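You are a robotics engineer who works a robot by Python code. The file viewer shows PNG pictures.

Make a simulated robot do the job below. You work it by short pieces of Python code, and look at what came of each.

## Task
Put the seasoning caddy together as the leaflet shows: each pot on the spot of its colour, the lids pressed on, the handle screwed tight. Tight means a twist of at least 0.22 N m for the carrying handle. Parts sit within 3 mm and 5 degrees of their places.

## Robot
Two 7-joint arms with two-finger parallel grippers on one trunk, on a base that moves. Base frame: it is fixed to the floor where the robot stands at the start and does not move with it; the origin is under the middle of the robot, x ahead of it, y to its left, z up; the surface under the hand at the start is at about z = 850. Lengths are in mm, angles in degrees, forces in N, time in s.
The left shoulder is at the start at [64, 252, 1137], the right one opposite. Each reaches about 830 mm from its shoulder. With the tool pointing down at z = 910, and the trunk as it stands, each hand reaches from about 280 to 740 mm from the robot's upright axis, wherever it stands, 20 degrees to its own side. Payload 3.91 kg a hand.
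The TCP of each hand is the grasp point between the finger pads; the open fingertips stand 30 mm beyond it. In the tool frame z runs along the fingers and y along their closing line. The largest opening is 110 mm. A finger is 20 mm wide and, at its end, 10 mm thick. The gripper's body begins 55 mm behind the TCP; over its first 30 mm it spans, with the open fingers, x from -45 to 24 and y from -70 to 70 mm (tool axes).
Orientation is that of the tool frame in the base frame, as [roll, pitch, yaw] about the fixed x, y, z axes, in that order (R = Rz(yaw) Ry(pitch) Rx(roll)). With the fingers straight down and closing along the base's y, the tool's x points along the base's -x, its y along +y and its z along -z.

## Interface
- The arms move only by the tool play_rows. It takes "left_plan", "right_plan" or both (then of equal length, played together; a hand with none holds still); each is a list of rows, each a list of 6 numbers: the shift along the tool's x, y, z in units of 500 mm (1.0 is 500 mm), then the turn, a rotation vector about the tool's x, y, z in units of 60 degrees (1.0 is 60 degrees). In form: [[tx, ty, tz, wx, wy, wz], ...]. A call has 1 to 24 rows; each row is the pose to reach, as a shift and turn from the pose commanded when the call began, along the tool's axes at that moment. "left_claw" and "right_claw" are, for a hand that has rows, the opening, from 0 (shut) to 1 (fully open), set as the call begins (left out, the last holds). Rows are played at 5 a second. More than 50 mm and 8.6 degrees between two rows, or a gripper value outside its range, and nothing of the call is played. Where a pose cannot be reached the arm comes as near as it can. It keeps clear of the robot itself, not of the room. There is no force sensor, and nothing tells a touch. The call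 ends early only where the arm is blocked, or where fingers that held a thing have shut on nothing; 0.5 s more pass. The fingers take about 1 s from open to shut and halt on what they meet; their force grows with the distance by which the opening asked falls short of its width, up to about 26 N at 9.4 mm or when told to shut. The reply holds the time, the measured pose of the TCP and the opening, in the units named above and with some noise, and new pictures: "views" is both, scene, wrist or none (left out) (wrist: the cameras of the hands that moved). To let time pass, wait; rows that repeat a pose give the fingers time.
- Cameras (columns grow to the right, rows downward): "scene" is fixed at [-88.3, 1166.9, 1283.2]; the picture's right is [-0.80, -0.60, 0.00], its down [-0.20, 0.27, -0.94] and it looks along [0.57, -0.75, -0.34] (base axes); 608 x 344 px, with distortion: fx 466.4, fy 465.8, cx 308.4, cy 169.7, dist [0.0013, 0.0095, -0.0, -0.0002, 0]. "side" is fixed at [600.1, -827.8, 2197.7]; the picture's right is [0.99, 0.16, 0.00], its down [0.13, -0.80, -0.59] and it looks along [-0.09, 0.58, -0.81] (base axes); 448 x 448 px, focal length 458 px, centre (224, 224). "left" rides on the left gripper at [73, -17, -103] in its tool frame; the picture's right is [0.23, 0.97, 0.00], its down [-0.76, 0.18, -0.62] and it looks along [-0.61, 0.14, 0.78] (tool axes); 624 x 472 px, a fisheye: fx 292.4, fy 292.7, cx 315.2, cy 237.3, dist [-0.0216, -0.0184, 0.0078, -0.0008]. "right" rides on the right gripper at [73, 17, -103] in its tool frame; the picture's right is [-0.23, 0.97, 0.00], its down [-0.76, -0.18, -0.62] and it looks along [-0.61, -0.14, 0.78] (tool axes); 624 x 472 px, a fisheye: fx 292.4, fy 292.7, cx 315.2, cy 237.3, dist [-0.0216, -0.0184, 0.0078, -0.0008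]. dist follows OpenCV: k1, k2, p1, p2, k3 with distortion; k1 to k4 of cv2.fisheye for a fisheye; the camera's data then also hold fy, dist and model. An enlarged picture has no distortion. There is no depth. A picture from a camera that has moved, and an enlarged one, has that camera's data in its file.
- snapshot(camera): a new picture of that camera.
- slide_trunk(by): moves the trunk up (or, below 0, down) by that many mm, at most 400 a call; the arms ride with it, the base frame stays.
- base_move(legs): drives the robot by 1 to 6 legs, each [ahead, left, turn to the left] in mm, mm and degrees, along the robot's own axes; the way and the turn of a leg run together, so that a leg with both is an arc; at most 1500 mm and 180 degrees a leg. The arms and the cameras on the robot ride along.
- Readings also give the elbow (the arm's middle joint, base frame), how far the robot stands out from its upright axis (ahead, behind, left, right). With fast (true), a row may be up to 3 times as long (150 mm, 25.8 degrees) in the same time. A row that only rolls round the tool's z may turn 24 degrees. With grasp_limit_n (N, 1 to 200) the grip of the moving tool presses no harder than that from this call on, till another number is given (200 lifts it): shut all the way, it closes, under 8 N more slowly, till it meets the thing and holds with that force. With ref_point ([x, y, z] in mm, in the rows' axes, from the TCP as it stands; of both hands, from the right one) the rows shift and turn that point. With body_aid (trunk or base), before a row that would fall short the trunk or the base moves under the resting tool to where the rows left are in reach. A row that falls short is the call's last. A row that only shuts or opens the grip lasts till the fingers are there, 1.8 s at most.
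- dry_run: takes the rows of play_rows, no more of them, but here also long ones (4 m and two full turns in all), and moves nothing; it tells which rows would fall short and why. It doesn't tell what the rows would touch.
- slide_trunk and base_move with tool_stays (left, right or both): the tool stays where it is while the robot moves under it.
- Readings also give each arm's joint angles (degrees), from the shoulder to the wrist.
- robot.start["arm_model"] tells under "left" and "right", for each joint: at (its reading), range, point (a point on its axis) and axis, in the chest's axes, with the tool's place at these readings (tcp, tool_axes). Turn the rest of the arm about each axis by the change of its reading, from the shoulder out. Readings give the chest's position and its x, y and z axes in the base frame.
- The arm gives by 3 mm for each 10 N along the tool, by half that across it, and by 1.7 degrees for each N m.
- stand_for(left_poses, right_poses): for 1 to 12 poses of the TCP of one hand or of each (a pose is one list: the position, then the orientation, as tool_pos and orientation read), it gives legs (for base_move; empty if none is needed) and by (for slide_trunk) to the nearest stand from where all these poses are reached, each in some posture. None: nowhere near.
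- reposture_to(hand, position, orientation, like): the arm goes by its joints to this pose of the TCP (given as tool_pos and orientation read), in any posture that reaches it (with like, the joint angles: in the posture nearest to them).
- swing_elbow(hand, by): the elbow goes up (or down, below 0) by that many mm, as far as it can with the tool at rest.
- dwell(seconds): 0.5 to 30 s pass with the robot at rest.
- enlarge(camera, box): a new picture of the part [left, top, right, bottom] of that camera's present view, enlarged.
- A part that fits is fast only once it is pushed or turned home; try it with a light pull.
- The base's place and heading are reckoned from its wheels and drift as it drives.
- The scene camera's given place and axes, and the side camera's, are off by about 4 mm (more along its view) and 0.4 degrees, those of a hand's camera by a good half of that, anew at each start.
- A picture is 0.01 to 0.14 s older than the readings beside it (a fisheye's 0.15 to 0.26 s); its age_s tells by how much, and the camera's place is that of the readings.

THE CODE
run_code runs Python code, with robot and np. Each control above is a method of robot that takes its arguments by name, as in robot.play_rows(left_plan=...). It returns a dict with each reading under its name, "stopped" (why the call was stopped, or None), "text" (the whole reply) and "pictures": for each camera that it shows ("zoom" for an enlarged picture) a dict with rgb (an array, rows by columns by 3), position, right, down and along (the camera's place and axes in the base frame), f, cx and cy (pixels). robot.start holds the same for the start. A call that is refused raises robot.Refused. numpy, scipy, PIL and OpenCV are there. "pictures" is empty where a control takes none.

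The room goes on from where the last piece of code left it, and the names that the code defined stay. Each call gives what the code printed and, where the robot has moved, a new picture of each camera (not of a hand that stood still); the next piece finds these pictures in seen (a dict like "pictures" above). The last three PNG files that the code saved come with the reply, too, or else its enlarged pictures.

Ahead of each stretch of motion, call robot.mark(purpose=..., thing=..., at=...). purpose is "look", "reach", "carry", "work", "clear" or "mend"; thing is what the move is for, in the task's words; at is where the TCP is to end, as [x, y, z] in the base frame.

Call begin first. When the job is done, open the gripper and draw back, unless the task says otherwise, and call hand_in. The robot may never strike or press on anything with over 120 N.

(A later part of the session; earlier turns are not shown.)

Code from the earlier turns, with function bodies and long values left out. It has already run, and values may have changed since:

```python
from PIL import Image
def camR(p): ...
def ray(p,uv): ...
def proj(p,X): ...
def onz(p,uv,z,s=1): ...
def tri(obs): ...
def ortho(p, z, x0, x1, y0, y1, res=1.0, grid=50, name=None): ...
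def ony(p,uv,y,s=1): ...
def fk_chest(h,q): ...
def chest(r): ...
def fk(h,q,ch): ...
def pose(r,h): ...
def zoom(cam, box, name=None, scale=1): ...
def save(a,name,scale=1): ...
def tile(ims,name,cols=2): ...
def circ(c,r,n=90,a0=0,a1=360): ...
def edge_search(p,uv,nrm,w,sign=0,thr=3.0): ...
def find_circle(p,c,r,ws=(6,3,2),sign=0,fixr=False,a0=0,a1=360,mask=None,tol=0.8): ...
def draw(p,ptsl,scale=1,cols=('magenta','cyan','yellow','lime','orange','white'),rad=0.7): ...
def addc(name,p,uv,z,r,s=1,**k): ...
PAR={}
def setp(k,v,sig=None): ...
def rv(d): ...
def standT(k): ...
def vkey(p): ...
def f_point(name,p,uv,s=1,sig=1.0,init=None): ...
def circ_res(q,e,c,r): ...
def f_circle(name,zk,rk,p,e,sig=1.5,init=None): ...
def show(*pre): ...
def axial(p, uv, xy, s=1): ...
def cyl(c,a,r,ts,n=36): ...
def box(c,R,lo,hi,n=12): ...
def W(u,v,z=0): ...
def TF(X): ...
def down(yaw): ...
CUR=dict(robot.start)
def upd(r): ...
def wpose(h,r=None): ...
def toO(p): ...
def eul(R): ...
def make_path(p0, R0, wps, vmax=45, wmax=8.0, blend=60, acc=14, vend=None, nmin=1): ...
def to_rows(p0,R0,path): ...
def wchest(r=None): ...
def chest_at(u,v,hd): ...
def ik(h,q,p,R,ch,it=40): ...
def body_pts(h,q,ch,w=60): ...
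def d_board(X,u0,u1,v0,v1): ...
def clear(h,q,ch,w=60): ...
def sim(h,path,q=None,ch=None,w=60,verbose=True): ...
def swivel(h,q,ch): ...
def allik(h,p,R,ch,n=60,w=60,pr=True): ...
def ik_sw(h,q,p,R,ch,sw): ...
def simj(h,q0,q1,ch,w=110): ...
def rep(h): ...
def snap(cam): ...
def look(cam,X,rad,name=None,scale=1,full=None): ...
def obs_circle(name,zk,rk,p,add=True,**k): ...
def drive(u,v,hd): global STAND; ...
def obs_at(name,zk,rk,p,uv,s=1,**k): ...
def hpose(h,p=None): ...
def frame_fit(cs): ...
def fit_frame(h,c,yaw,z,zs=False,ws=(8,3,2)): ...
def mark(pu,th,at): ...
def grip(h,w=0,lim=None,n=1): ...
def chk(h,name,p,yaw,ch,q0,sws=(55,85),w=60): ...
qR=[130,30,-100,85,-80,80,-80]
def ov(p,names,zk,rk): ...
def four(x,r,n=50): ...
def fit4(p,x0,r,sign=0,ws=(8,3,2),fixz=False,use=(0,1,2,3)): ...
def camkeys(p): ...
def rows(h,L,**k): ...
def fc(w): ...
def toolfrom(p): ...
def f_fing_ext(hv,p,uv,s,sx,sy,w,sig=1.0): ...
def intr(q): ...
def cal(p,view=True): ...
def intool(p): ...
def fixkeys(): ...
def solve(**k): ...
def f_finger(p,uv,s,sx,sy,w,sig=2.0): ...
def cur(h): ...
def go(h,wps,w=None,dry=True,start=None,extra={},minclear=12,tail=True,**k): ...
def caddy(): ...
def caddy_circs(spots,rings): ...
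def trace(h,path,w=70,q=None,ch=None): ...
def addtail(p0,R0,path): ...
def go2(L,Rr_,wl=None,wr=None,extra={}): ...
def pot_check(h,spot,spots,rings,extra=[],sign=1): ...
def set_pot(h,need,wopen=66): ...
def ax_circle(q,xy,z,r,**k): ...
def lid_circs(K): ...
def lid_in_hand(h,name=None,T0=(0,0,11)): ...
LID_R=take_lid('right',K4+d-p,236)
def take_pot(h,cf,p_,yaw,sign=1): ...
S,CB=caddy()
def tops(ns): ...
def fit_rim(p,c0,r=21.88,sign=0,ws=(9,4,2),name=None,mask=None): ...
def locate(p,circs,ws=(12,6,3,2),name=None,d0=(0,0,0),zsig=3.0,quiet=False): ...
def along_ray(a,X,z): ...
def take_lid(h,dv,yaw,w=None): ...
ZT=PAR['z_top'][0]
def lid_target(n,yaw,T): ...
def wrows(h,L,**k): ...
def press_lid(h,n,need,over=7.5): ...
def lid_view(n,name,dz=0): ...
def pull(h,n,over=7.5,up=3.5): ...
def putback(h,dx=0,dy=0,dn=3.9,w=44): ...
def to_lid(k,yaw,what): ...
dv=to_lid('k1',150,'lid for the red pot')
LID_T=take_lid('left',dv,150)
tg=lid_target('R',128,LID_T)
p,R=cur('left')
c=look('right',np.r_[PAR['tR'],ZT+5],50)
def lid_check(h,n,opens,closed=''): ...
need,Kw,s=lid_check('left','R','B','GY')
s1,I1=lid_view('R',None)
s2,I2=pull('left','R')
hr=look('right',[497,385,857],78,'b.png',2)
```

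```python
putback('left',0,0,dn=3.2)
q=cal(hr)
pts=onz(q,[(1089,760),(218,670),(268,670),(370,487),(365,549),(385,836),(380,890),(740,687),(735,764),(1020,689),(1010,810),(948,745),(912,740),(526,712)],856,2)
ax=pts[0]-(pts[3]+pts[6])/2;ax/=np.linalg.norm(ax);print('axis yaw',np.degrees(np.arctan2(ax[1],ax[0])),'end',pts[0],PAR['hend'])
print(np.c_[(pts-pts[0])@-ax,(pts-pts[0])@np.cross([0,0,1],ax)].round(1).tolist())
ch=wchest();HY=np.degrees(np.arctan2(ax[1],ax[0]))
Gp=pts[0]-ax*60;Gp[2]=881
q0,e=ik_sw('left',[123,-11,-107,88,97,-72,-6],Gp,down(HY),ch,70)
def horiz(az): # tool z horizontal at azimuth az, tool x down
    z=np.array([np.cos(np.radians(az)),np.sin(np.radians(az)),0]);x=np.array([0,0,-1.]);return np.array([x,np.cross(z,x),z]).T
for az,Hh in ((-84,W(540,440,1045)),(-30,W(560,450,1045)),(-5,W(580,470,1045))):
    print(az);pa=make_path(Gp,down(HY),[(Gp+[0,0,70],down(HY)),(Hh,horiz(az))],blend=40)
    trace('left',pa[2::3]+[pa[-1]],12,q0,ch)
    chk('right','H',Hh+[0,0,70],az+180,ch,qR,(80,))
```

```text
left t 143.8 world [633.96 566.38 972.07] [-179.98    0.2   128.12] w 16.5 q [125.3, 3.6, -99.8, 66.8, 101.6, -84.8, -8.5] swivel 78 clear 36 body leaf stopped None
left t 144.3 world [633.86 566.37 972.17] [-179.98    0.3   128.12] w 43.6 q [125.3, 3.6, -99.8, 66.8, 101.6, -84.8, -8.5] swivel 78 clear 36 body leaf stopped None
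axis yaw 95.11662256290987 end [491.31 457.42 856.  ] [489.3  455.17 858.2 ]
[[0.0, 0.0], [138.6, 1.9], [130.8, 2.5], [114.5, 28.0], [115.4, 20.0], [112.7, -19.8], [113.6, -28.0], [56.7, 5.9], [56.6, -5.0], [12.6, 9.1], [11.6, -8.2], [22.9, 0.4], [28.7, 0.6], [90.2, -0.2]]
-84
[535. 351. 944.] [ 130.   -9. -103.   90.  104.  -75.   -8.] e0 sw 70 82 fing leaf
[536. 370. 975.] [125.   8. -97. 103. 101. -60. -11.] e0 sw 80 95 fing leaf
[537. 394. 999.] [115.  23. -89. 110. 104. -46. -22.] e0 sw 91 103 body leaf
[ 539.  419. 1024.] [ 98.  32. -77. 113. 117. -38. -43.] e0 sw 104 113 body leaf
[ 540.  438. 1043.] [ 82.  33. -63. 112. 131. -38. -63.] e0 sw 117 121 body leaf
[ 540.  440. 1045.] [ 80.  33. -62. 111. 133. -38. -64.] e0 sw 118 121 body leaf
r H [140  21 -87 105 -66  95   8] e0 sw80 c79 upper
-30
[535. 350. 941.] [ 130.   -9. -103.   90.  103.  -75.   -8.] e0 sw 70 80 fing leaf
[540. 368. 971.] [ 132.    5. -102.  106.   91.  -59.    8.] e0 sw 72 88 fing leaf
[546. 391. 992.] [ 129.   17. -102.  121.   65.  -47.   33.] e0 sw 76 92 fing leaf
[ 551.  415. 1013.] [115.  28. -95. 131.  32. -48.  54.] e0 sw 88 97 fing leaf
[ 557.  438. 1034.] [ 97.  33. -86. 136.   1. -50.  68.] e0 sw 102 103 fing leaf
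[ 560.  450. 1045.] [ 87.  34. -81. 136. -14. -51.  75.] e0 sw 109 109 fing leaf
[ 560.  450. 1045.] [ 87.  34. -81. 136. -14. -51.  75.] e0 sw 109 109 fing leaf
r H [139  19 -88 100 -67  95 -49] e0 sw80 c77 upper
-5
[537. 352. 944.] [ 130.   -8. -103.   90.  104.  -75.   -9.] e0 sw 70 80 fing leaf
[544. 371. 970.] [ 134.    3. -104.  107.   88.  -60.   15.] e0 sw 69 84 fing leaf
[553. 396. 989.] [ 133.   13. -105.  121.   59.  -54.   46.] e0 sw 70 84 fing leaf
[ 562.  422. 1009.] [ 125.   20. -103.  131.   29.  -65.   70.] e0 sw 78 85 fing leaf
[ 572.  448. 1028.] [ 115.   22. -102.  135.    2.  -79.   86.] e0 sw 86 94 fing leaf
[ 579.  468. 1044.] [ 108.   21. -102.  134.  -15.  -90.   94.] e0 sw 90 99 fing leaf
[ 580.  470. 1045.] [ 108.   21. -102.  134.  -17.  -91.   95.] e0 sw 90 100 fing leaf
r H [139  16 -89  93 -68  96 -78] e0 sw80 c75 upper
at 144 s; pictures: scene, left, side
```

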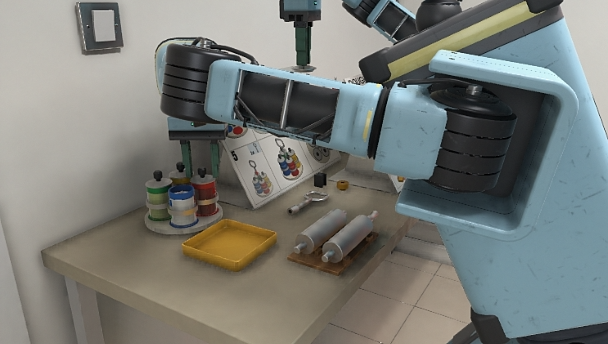

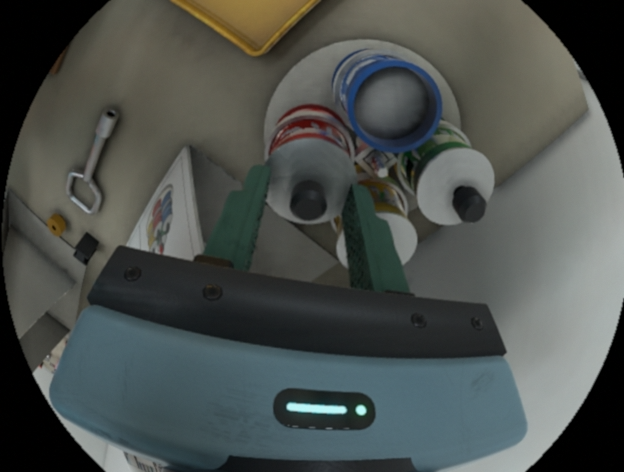

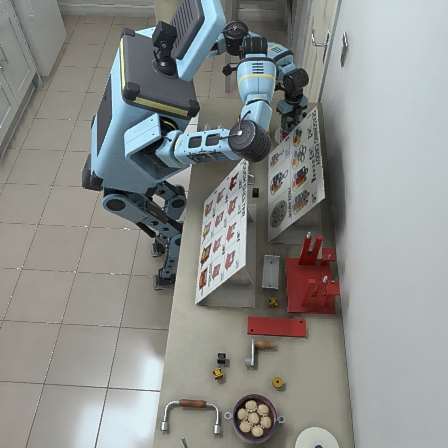

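```python
LID_R=lid_in_hand('right',T0=LID_R)
pl,Rl=cur('left');pr,Rr=cur('right');tg=lid_target('B',180,LID_R)
pathL=make_path(pl,Rl,[(pl+[0,0,42],Rl),(W(425,520,1012),down(112))],blend=22,vmax=44)
pathR=[(pr,Rr)]*5+addtail(pr,Rr,make_path(pr,Rr,[(W(640,510,1110),None),(tg+[0,0,50],down(180)),(tg+[0,0,11],None)],blend=(100,32),vmax=42,vend=7))
def gap(pathL,pathR,wl=44,wr=20):
    n=max(len(pathL),len(pathR));ql,qr=CUR['left_joint angles'],CUR['right_joint angles'];ch=wchest();out=[]
    for i in range(n):
        ql,_=ik('left',ql,*pathL[min(i,len(pathL)-1)],ch);qr,_=ik('right',qr,*pathR[min(i,len(pathR)-1)],ch)
        A=np.vstack(list(body_pts('left',ql,ch,wl).values()));B=np.vstack(list(body_pts('right',qr,ch,wr).values()))
        out.append(int(np.linalg.norm(A[:,None]-B[None],axis=2).min()))
    print('arm gap',out);return min(out)
assert gap(pathL,pathR)>40
mark('carry','lid for the blue pot',tg)
r=go2((pl,Rl,pathL),(pr,Rr,pathR))
need,Kw,s=lid_check('right','B','','')
print('by readings',tg-cur('right')[0])
```

```text
right shift [-1.09 -0.24  1.55] [20, 13, 15]
knob top in tool [ 0.56  0.05 10.  ]
arm gap [130, 123, 117, 91, 72, 75, 70, 61, 65, 59, 70, 70, 83, 100, 113, 118, 118, 118, 118]
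sim left n 19 err 0.1 clear 36 ('body', 'leaf', 0) q [135.  25. -94. 131. 105. -82.  18.] elbow [ 406.  826. 1236.]
sim right n 19 err 0.1 clear 58 ('upper', 'dough', 18) q [ 124.   -4.  -98.   55.  -79.   88. -104.] elbow [ 558.  282. 1179.]
left t 148.3 world [ 370.5   561.39 1012.44] [-179.98    0.    112.02] w 43.6 q [136.5, 25.2, -94.5, 131.4, 106.1, -81.4, 17.8] swivel 76 clear 218 fing leaf stopped None
right t 148.3 world [626.35 629.28 981.46] [-179.99    0.29 -179.88] w 16.6 q [124.6, -4.1, -97.6, 55.0, -79.2, 87.9, -103.2] swivel 79 clear 55 upper dough stopped None
right shift [ 0.62  0.04 -0.16] [37]
right shift [ 0.47  0.15 -0.55] [47, 37]
right shift [ 0.2   0.04 -0.05] [29, 13, 19]
knob top in tool [ 0.36  0.1  10.05]
need [ -0.15  -0.55 -12.82] tilt [ 0.39 -0.04]
by readings [  0.29  -0.72 -11.55]
at 148 s; pictures: scene, right, left, side, a.png, b.png
```

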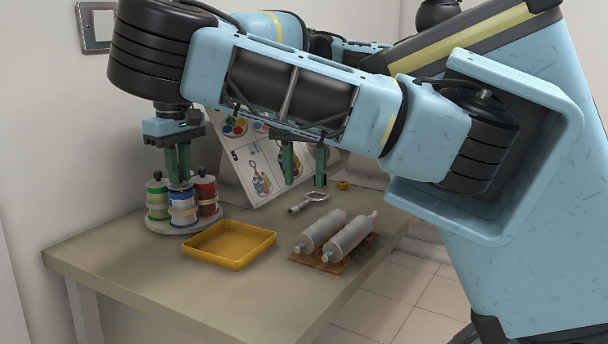

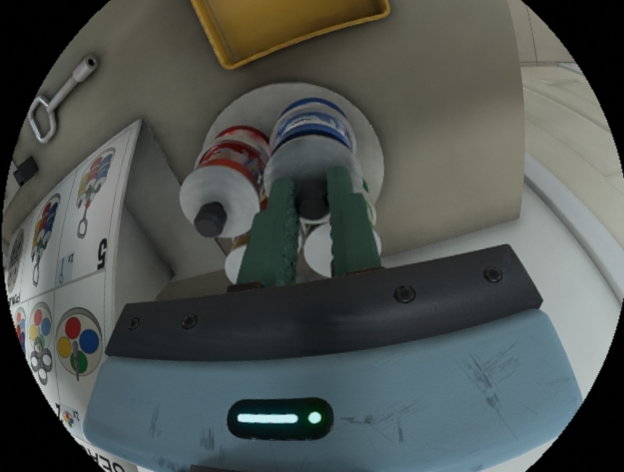

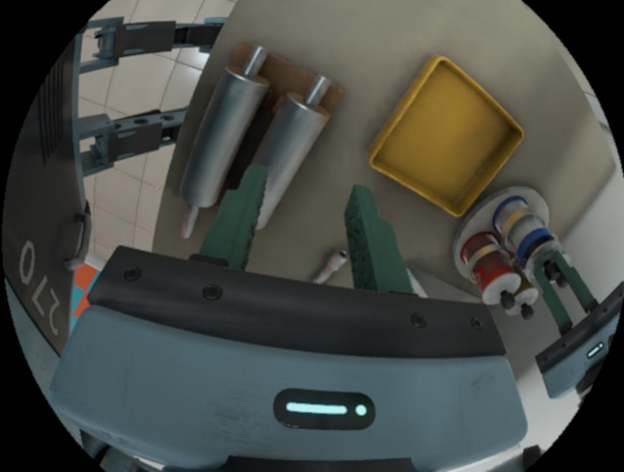

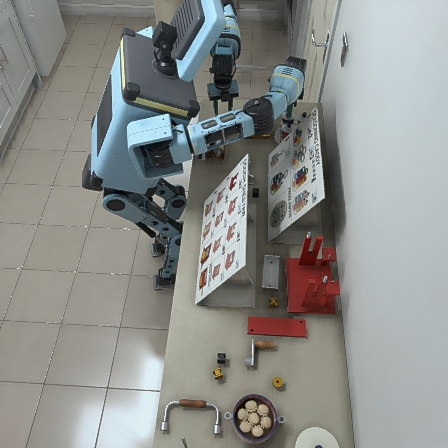

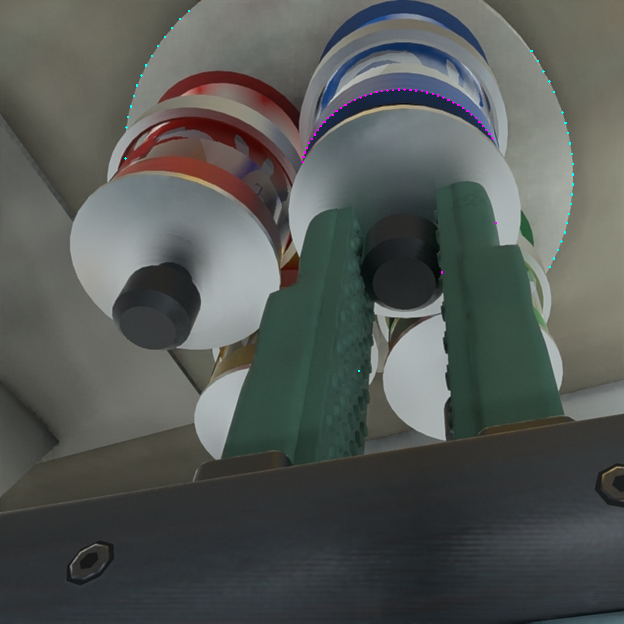

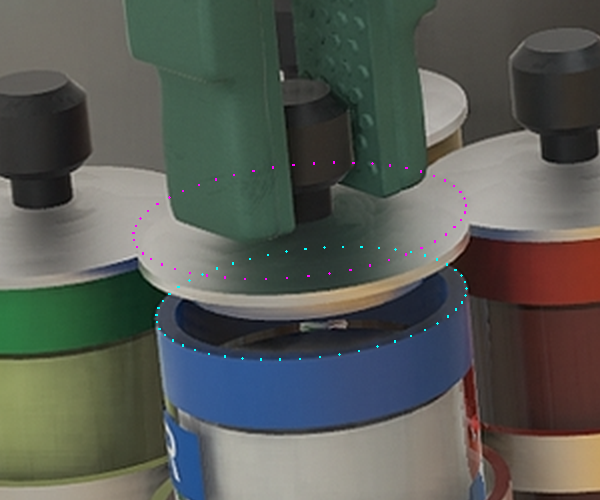

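```python
ds=locate(s,[(Kw-[0,0,25+2.7],26.5,0),(Kw-[0,0,27+2.7],26.5,0)],ws=(3,2,2),zsig=0.01)
Ks=Kw-[0,0,2.7]+ds
a=look('right',Kw-[0,0,20],40);p,R=hpose('right',a);d=np.array([0.47,0.15,-0.55])
for z in (10,11.5,13):
    K=along_ray(a,Kw+d,p[2]-z);dd=locate(a,lid_circs(K),ws=(4,3,2),zsig=100);print(R.T@(K+dd-p))
qa=cal(a,False);qa['position']=qa['position']-d
X,e=tri([(cal(s),proj(cal(s),Ks)[0],1),(qa,proj(qa,K+dd-d)[0],1)]);print(X,e,'need',np.r_[PAR['tB'],ZT+27]-X,'in tool',R.T@(X+d-p))
l=look('left',np.r_[PAR['tB'],ZT],55);dl=locate(l,[(CB,79.9,-1),(np.r_[PAR['tR'],ZT+2],26.5,-1),(np.r_[PAR['tB'],ZT],24.9,0)],ws=(6,3,2))
draw(l,[proj(cal(l,False),circ(X+dl-[0,0,25],26.5,50)),proj(cal(l,False),circ(np.r_[PAR['tB'],ZT]+dl,24.9,50))],2).save('a.png')
```

```text
scene shift [-0.72  0.07 -0.  ] [62, 66]
right shift [ 0.1  -0.02 -0.27] [30, 16, 20]
[ 0.29  0.09 10.27]
right shift [ 0.24 -0.05 -0.35] [42, 23, 25]
[-0.8  -0.17 11.85]
right shift [-0.73  0.19  1.16] [43, 23, 25]
[-0.8  -0.17 11.85]
[628.55 628.15 970.04] [0.65, 0.65] need [-1.83  0.4  -9.36] in tool [-1.3  -0.85 13.52]
left shift [ 2.87  1.21 -0.95] [33, 88, 56]
at 148 s; pictures: a.png
```

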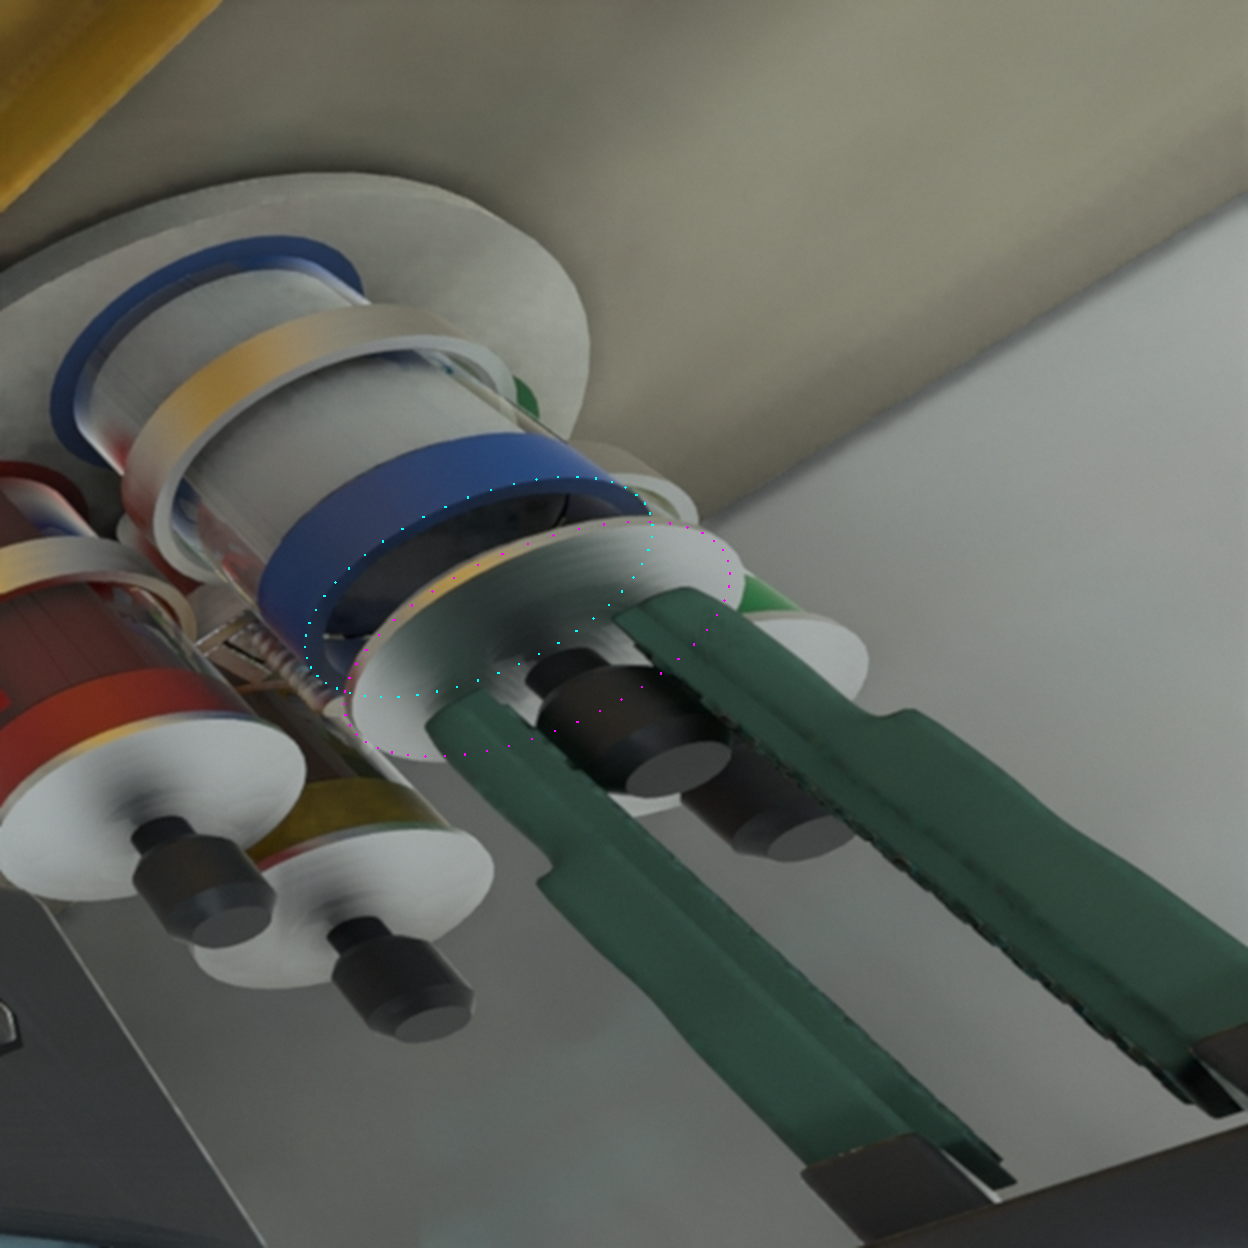

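```python
press_lid('right','B',np.array([-0.8,-0.2,-10.0]));s1,I1=lid_view('B',None)
s2,I2=pull('right','B');tile([I1,I2],'a.png')
```

```text
right t 149.8 world [626.84 629.6  971.96] [ 179.91    0.49 -179.98] w 16.6 q [123.6, -4.0, -98.0, 55.3, -79.8, 86.9, -103.0] swivel 79 clear 55 upper dough stopped None
moved [ -0.52  -0.1  -10.25] commanded -17.5
right t 150.7 world [626.88 628.7  974.76] [-179.89    0.39 -179.98] w 16.6 q [124.0, -4.0, -97.8, 55.3, -79.7, 87.4, -103.0] swivel 79 clear 53 upper dough stopped None
rose [-0.35 -0.39  3.49]
at 151 s; pictures: scene, right, side, a.png
```

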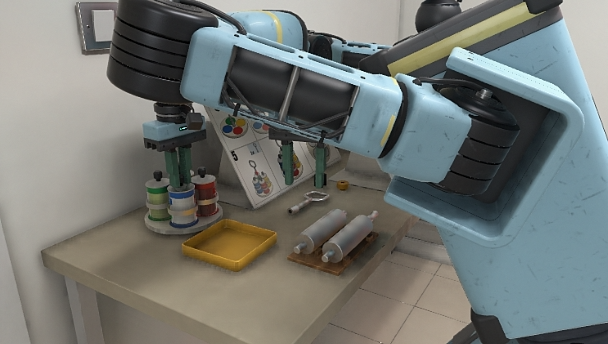

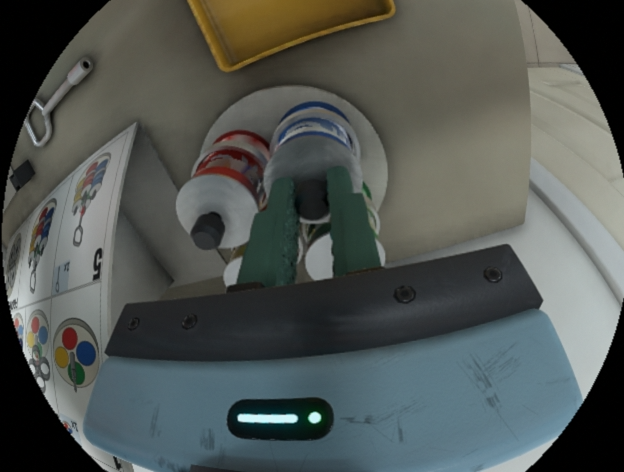

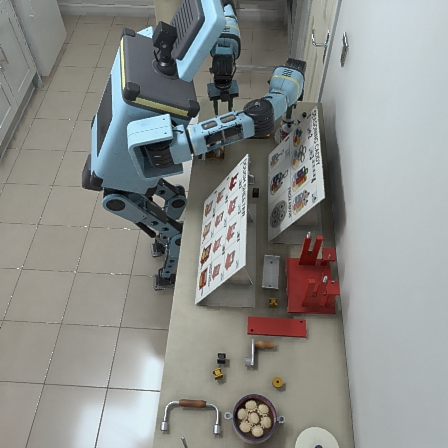

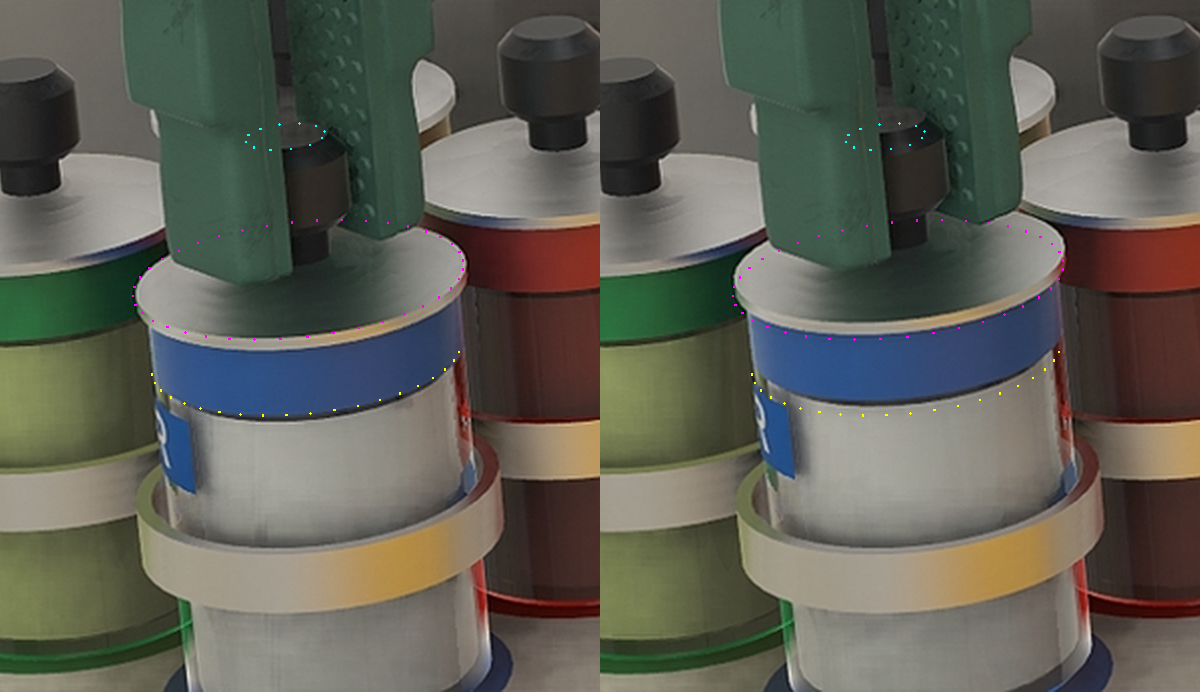

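```python
putback('right',0.3,0.1,dn=3.6)
pl,Rl=cur('left');pr,Rr=cur('right')
HE=PAR['hend'].copy();Gp=HE-ax*66;Gp[2]=882
pathR=make_path(pr,Rr,[(pr+[0,0,70],Rr),(W(665,495,1180),down(155))],blend=40,vmax=44)
pathL=[(pl,Rl)]*5+addtail(pl,Rl,make_path(pl,Rl,[(Gp+[0,0,75],down(HY)),(Gp+[0,0,28],None)],blend=42,vmax=42,vend=10))
assert gap(pathL,pathR,44,44)>35
mark('reach','carrying handle',Gp)
r=go2((pl,Rl,pathL),(pr,Rr,pathR))
a=look('left',Gp-[0,0,26],80,'a.png',2);s=look('scene',Gp-[0,0,16],90,'b.png',2)
```

```text
right t 151.4 world [626.48 628.68 973.06] [-179.99    0.29  179.92] w 16.6 q [123.7, -3.7, -97.9, 55.9, -79.9, 87.0, -102.6] swivel 79 clear 52 upper dough stopped None
right t 152.2 world [626.49 628.58 973.06] [-179.99    0.39 -179.98] w 43.8 q [123.7, -3.7, -97.9, 55.9, -79.9, 87.0, -102.6] swivel 79 clear 52 upper dough stopped None
arm gap [116, 116, 109, 96, 92, 91, 93, 86, 78, 72, 59, 57, 57, 57, 58, 58]
sim left n 16 err 0.1 clear 53 ('fing', 'leaf', 15) q [ 123.  -10. -102.   88.   97.  -77.   -6.] elbow [ 473.  634. 1165.]
sim right n 16 err 0.1 clear 54 ('upper', 'dough', 0) q [143.   5. -90.  61. -68. 104. -78.] elbow [ 544.  225. 1283.]
left t 155.7 world [493.75 388.34 910.54] [-179.99   -0.39   95.22] w 43.6 q [122.9, -10.6, -102.1, 88.2, 96.7, -77.4, -6.0] swivel 76 clear 54 fing leaf stopped None
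right t 155.7 world [ 614.55  561.15 1180.78] [179.91  -0.41 155.22] w 43.8 q [143.0, 4.8, -90.8, 59.7, -67.3, 104.0, -79.1] swivel 78 clear 96 upper dough stopped None
at 156 s; pictures: scene, right, left, side, a.png, b.png
```

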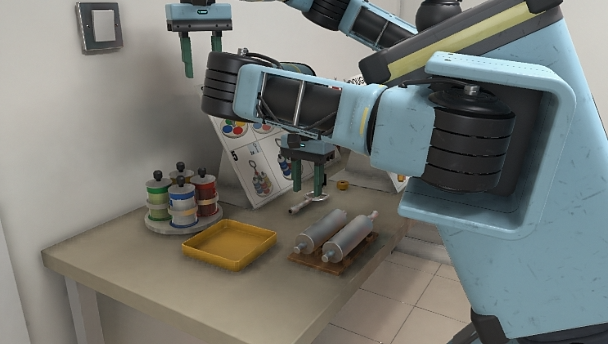

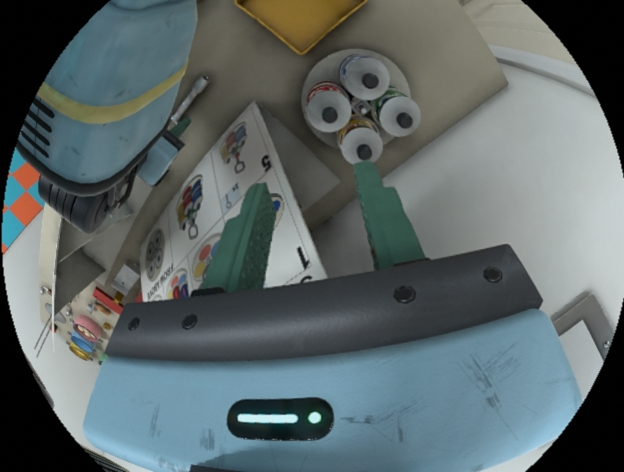

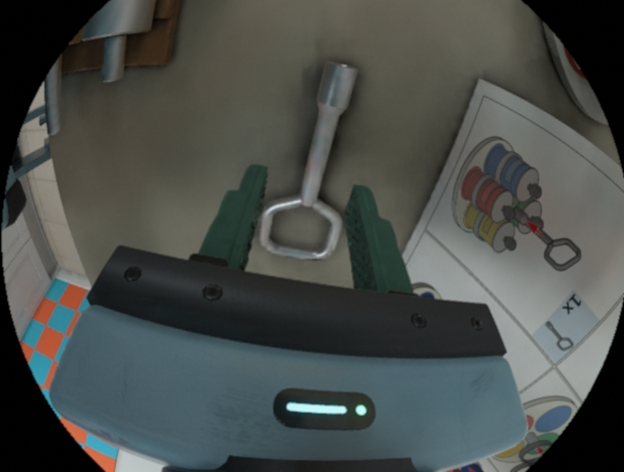

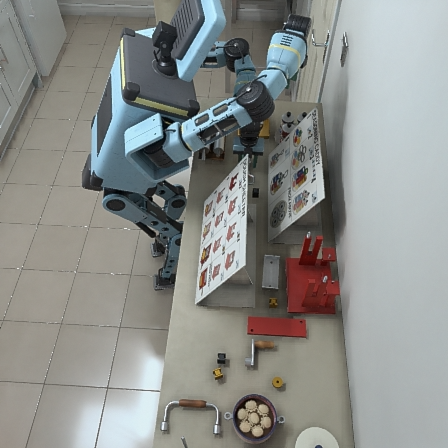

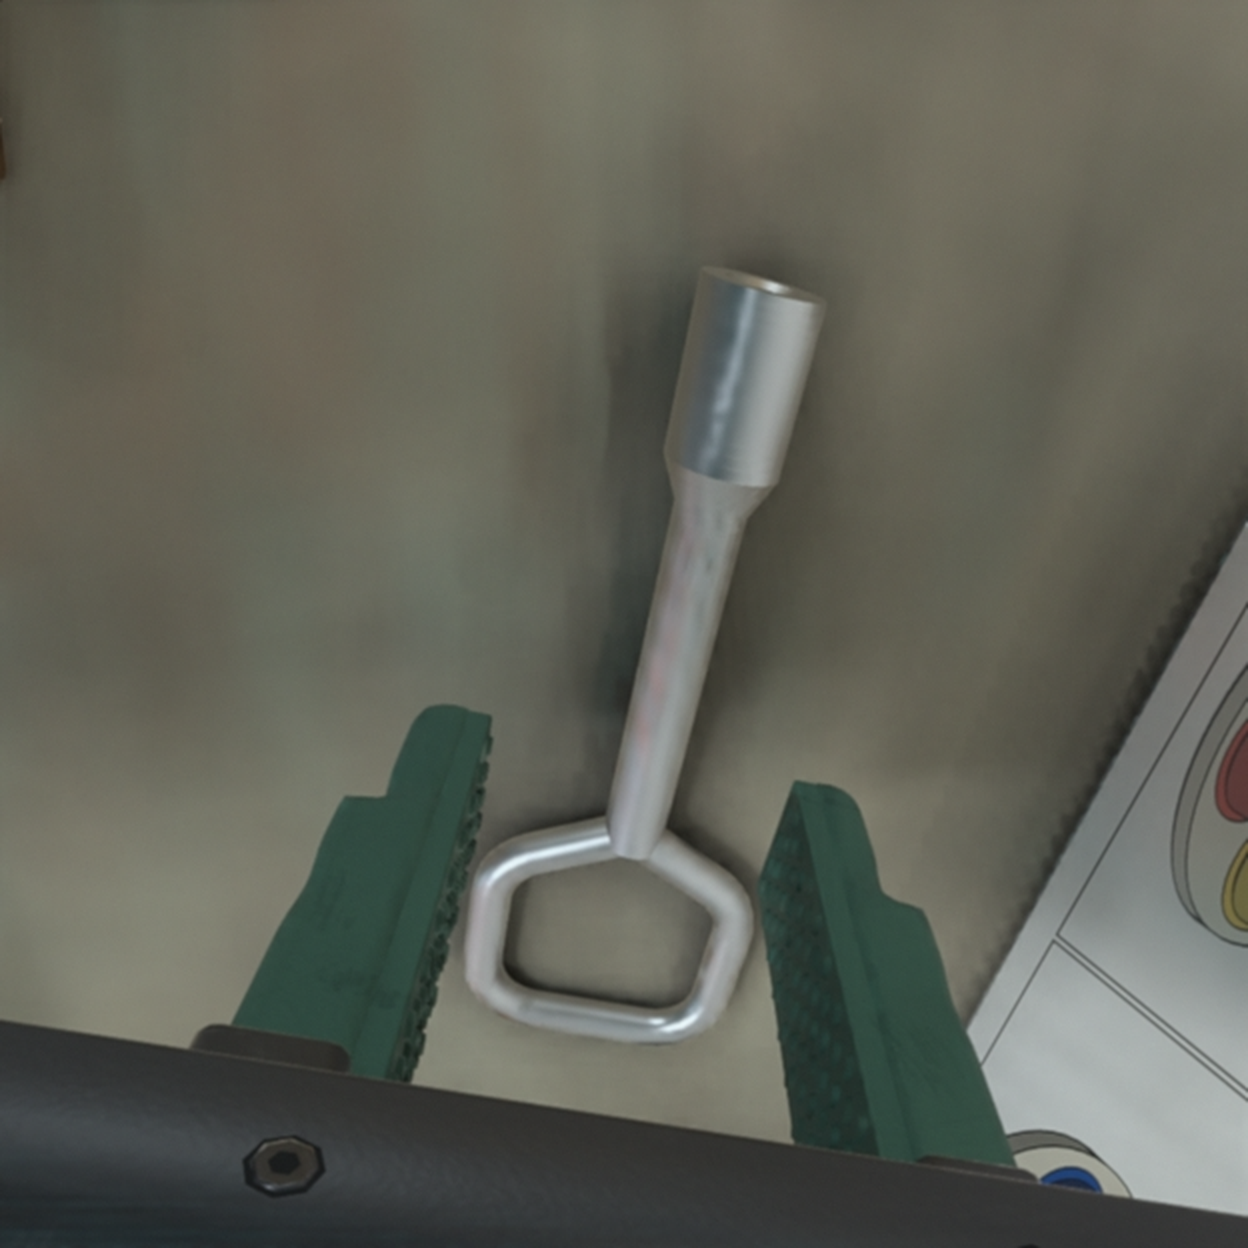

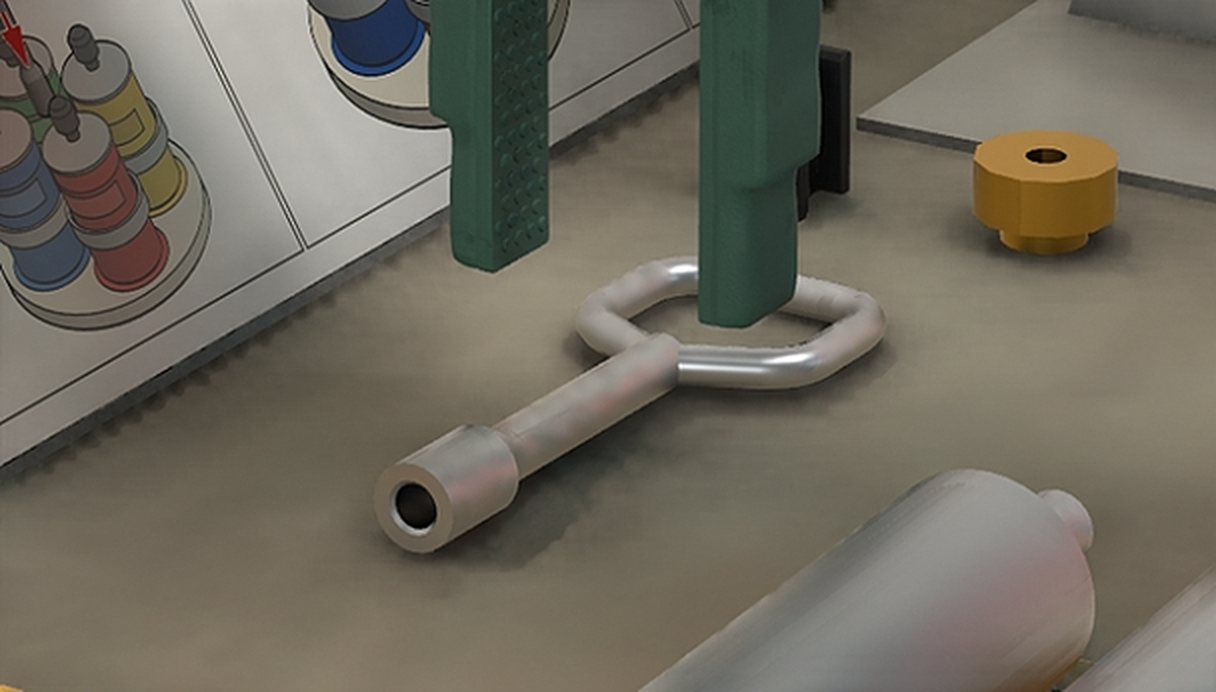

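```python
import inspect
a0=snap('left');Image.fromarray(a0['rgb']).resize((1248,944),Image.LANCZOS).save('l.png')
s0=snap('scene');Image.fromarray(s0['rgb']).resize((1216,688),Image.LANCZOS).save('s.png')
d0_=snap('side');Image.fromarray(d0_['rgb']).resize((896,896),Image.LANCZOS).save('d.png')
rep('left');rep('right')
```

```text
left t 155.7 world [493.75 388.34 910.54] [-179.99   -0.39   95.22] w 43.6 q [122.9, -10.6, -102.1, 88.2, 96.7, -77.4, -6.0] swivel 76 clear 54 fing leaf stopped None
right t 155.7 world [ 614.55  561.15 1180.78] [179.91  -0.41 155.22] w 43.8 q [143.0, 4.8, -90.8, 59.7, -67.3, 104.0, -79.1] swivel 78 clear 96 upper dough stopped None
at 156 s; pictures: l.png, s.png, d.png
```

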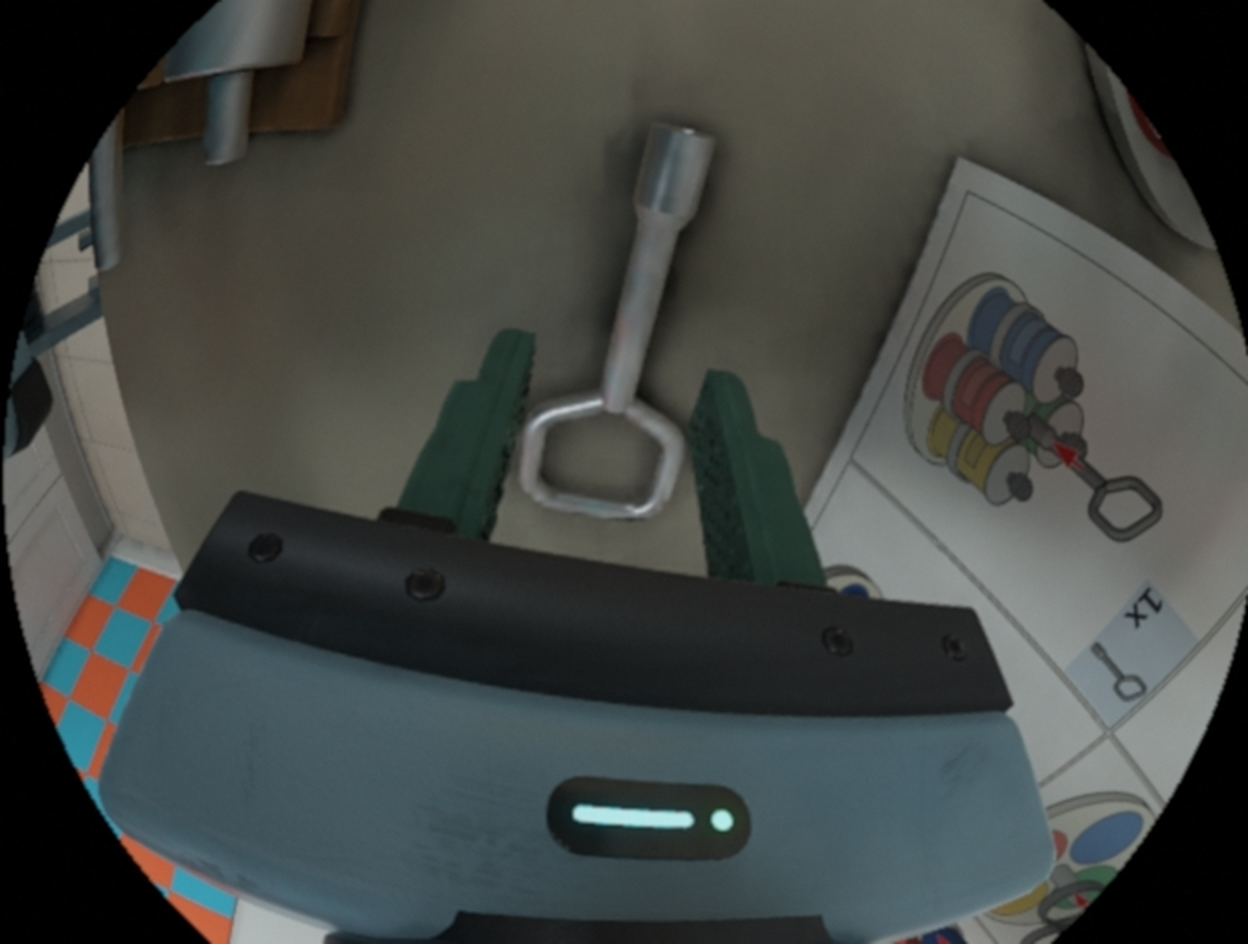

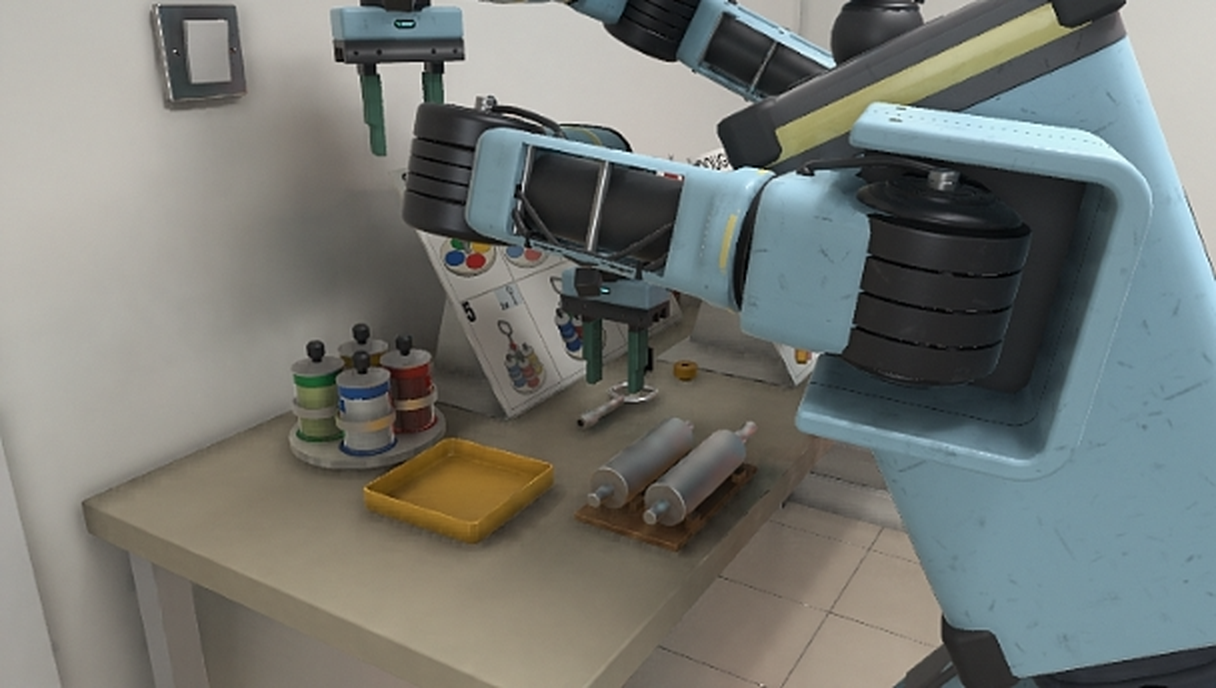

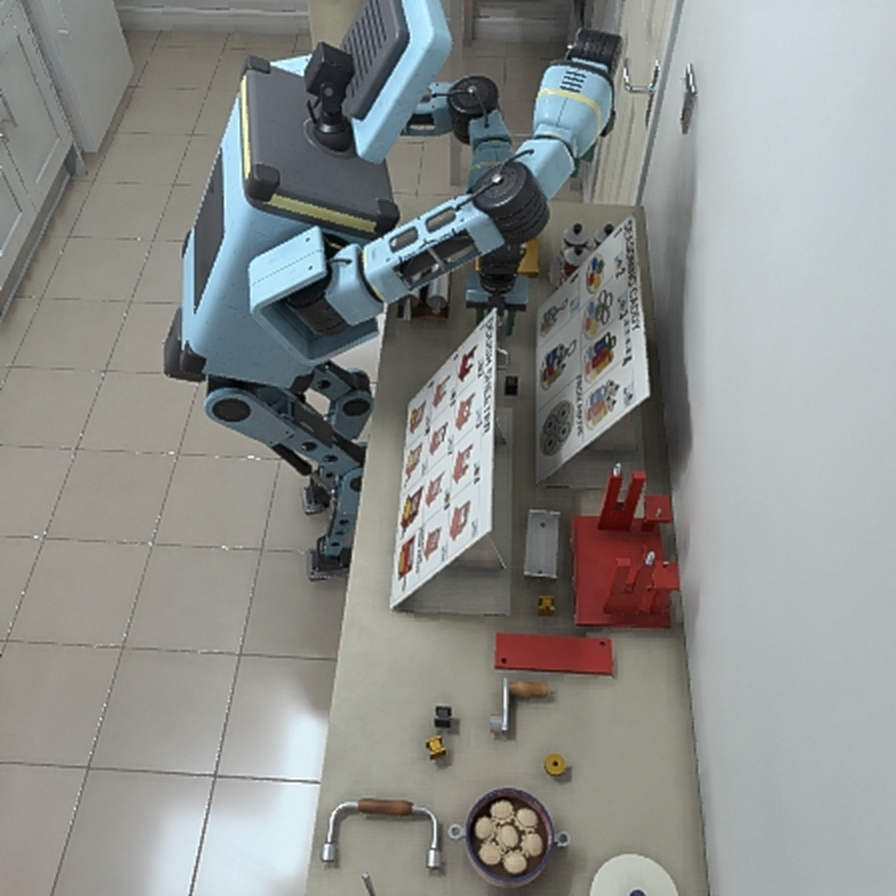

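```python
mark('reach','carrying handle',Gp)
go('left',[(Gp+[0,0,-0.3],down(HY))],w=26,vmax=20,vend=6)
grip('left',0,lim=200)
a1=look('left',Gp+[0,0,-26],80,'a.png')
```

```text
rows 5 predicted clear 54 ('fing', 'leaf', 3) q [ 120.  -11. -105.   88.   94.  -75.   -6.] err 0.2
left t 156.8 world [493.32 390.72 882.04] [-179.79    0.41   95.02] w 25.7 q [119.8, -10.6, -104.2, 87.7, 94.0, -75.1, -6.1] swivel 77 clear 55 fing leaf stopped None
  miss [-0.99  0.82 -0.1 ] [-0.41  0.17 -0.  ]
left t 157.4 world [493.33 390.62 882.14] [-179.79    0.41   95.02] w 12.6 q [119.9, -10.6, -104.2, 87.7, 94.0, -75.1, -6.1] swivel 77 clear 61 fing leaf stopped None
at 157 s; pictures: scene, left, side, a.png
```

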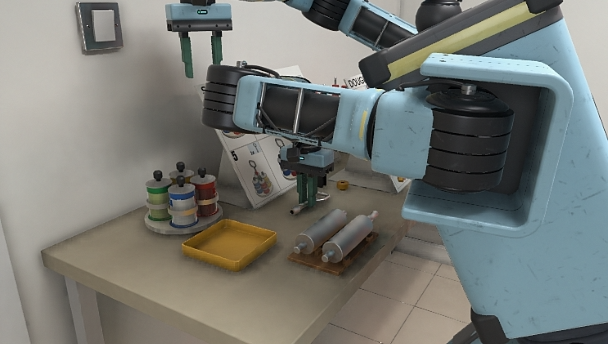

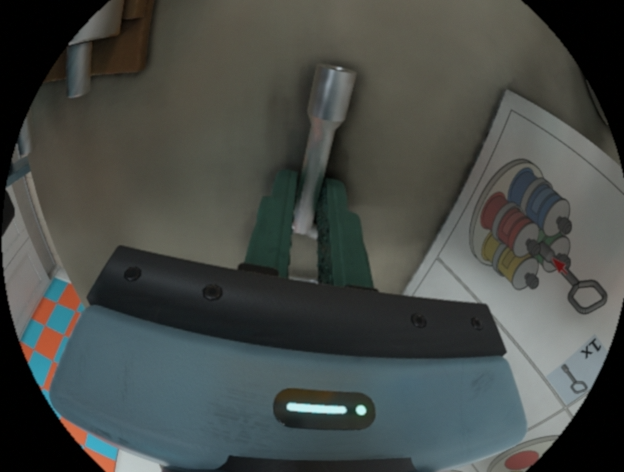

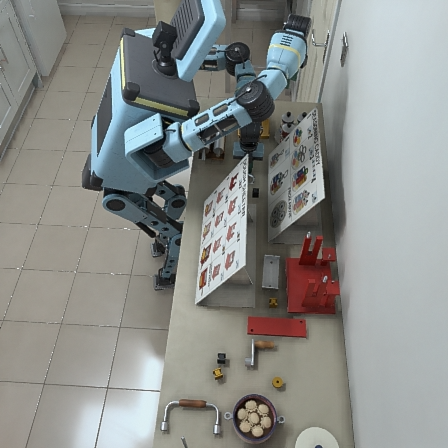

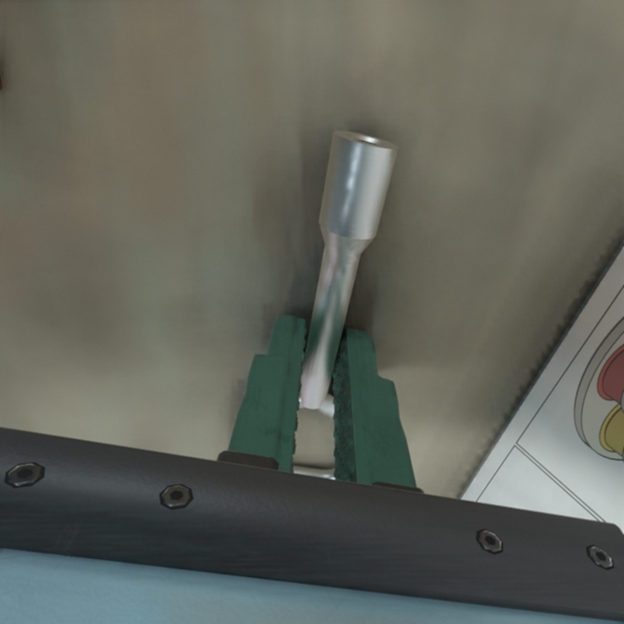

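```python
def slant(az,pitch):
    a,b=np.radians([az,pitch]);z=np.array([np.cos(a)*np.cos(b),np.sin(a)*np.cos(b),-np.sin(b)]);x=np.array([-np.cos(a)*np.sin(b),-np.sin(a)*np.sin(b),-np.cos(b)]);return np.array([x,np.cross(z,x),z]).T
pl,Rl=cur('left');pr,Rr=cur('right');ch=wchest()
print([ (j['range']) for j in robot.start['arm_model']['left']['joints']] if 'joints' in robot.start['arm_model']['left'] else robot.start['arm_model']['left'].keys())
for az,HP in [(-30,W(560,450,1045)),(-15,W(575,470,1045)),(-5,W(580,470,1045)),(-10,W(585,490,1040))]:
    Rh=horiz(az)@rv([0,0,0])
    pathL=make_path(pl,Rl,[(pl+[0,0,25],Rl),(pl+[0,0,90],None),(HP,Rh)],blend=60)
    top=HP+Rh@[-72.6,0,26]
    pathR=make_path(pr,Rr,[(top+[0,0,55],down(180+az))],nmin=len(pathL))
    print('az',az);qL_=sim('left',pathL,w=12);qR_=sim('right',pathR,w=80);gap(pathL,pathR,12,80)
    for az2,pit in[(6,50),(-5,50),(-5,60)]:
        Rp=slant(az2,pit);c=CB+73*np.array([np.cos(np.radians(186)),np.sin(np.radians(186)),0]);P=c-Rp@[10,0,30]
        pth=make_path(HP,Rh,[(HP-Rh[:,2]*50,Rh),(P-Rp[:,2]*30+[0,0,10],Rp),(P,Rp)])
        sim('left',pth,q=qL_,w=10)
```

```text
dict_keys(['at', 'range', 'point', 'axis', 'slides', 'tcp', 'tool_axes'])
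az -30
sim left n 17 err 0.2 clear 63 ('fing', 'leaf', 0) q [ 84.  33. -79. 137. -12. -50.  72.] elbow [351. 859. 983.]
sim right n 17 err 0.2 clear 94 ('upper', 'dough', 5) q [146.  20. -88.  92. -62. 100. -56.] elbow [ 545.  136. 1295.]
arm gap [54, 45, 45, 48, 54, 67, 83, 80, 73, 74, 71, 73, 80, 87, 91, 91, 90]
sim left n 13 err 0.2 clear 67 ('body', 'leaf', 12) q [ 90.  23. -78. 113.  29. -87.  71.] elbow [396. 814. 997.]
sim left n 12 err 0.2 clear 77 ('body', 'leaf', 11) q [ 95.  28. -83. 114.  35. -75.  64.] elbow [ 391.  839. 1023.]
sim left n 13 err 0.2 clear 68 ('body', 'leaf', 12) q [ 99.  25. -84. 108.  49. -78.  60.] elbow [ 409.  826. 1046.]
az -15
sim left n 18 err 0.2 clear 62 ('fing', 'leaf', 0) q [ 96.  29. -91. 136. -19. -73.  85.] elbow [ 388.  846. 1028.]
sim right n 18 err 0.1 clear 93 ('upper', 'dough', 8) q [144.  15. -87.  85. -64. 102. -74.] elbow [ 549.  166. 1288.]
arm gap [54, 47, 49, 55, 63, 74, 86, 93, 84, 83, 84, 80, 82, 87, 93, 94, 91, 90]
sim left n 12 err 0.2 clear 67 ('body', 'leaf', 11) q [ 96.  24. -85. 113.  32. -84.  76.] elbow [ 406.  820. 1026.]
sim left n 11 err 0.1 clear 77 ('body', 'leaf', 10) q [101.  28. -91. 114.  37. -72.  70.] elbow [ 401.  842. 1054.]
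sim left n 13 err 0.2 clear 68 ('body', 'leaf', 12) q [104.  25. -89. 108.  51. -75.  63.] elbow [ 414.  829. 1068.]
az -5
sim left n 18 err 0.2 clear 63 ('fing', 'leaf', 0) q [ 105.   22. -100.  134.  -18.  -90.   92.] elbow [ 424.  812. 1067.]
sim right n 18 err 0.1 clear 91 ('upper', 'dough', 17) q [143.  14. -87.  82. -65. 102. -85.] elbow [ 551.  172. 1284.]
arm gap [54, 47, 52, 60, 71, 81, 93, 100, 94, 91, 92, 89, 89, 93, 97, 95, 91, 90]
sim left n 11 err 0.1 clear 67 ('body', 'leaf', 10) q [101.  24. -90. 113.  34. -81.  80.] elbow [ 413.  822. 1048.]
sim left n 11 err 0.1 clear 77 ('body', 'leaf', 10) q [106.  28. -96. 114.  39. -69.  73.] elbow [ 407.  842. 1076.]
sim left n 13 err 0.1 clear 68 ('body', 'leaf', 12) q [107.  25. -93. 108.  53. -72.  65.] elbow [ 417.  829. 1083.]
az -10
sim left n 18 err 0.2 clear 63 ('fing', 'leaf', 0) q [ 99.  30. -94. 136. -20. -77.  88.] elbow [ 389.  850. 1039.]
sim right n 18 err 0.1 clear 90 ('upper', 'dough', 17) q [143.  11. -88.  79. -66. 102. -81.] elbow [ 550.  190. 1283.]
arm gap [54, 47, 51, 59, 68, 78, 90, 95, 86, 85, 87, 83, 85, 89, 94, 94, 91, 90]
sim left n 12 err 0.2 clear 66 ('body', 'leaf', 11) q [ 98.  24. -87. 113.  33. -83.  78.] elbow [ 408.  821. 1034.]
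sim left n 11 err 0.1 clear 77 ('body', 'leaf', 10) q [103.  28. -93. 114.  38. -71.  71.] elbow [ 403.  843. 1062.]
sim left n 13 err 0.1 clear 68 ('body', 'leaf', 12) q [105.  25. -91. 108.  52. -74.  64.] elbow [ 415.  829. 1074.]
at 157 s; pictures: none, as the robot has not moved
```

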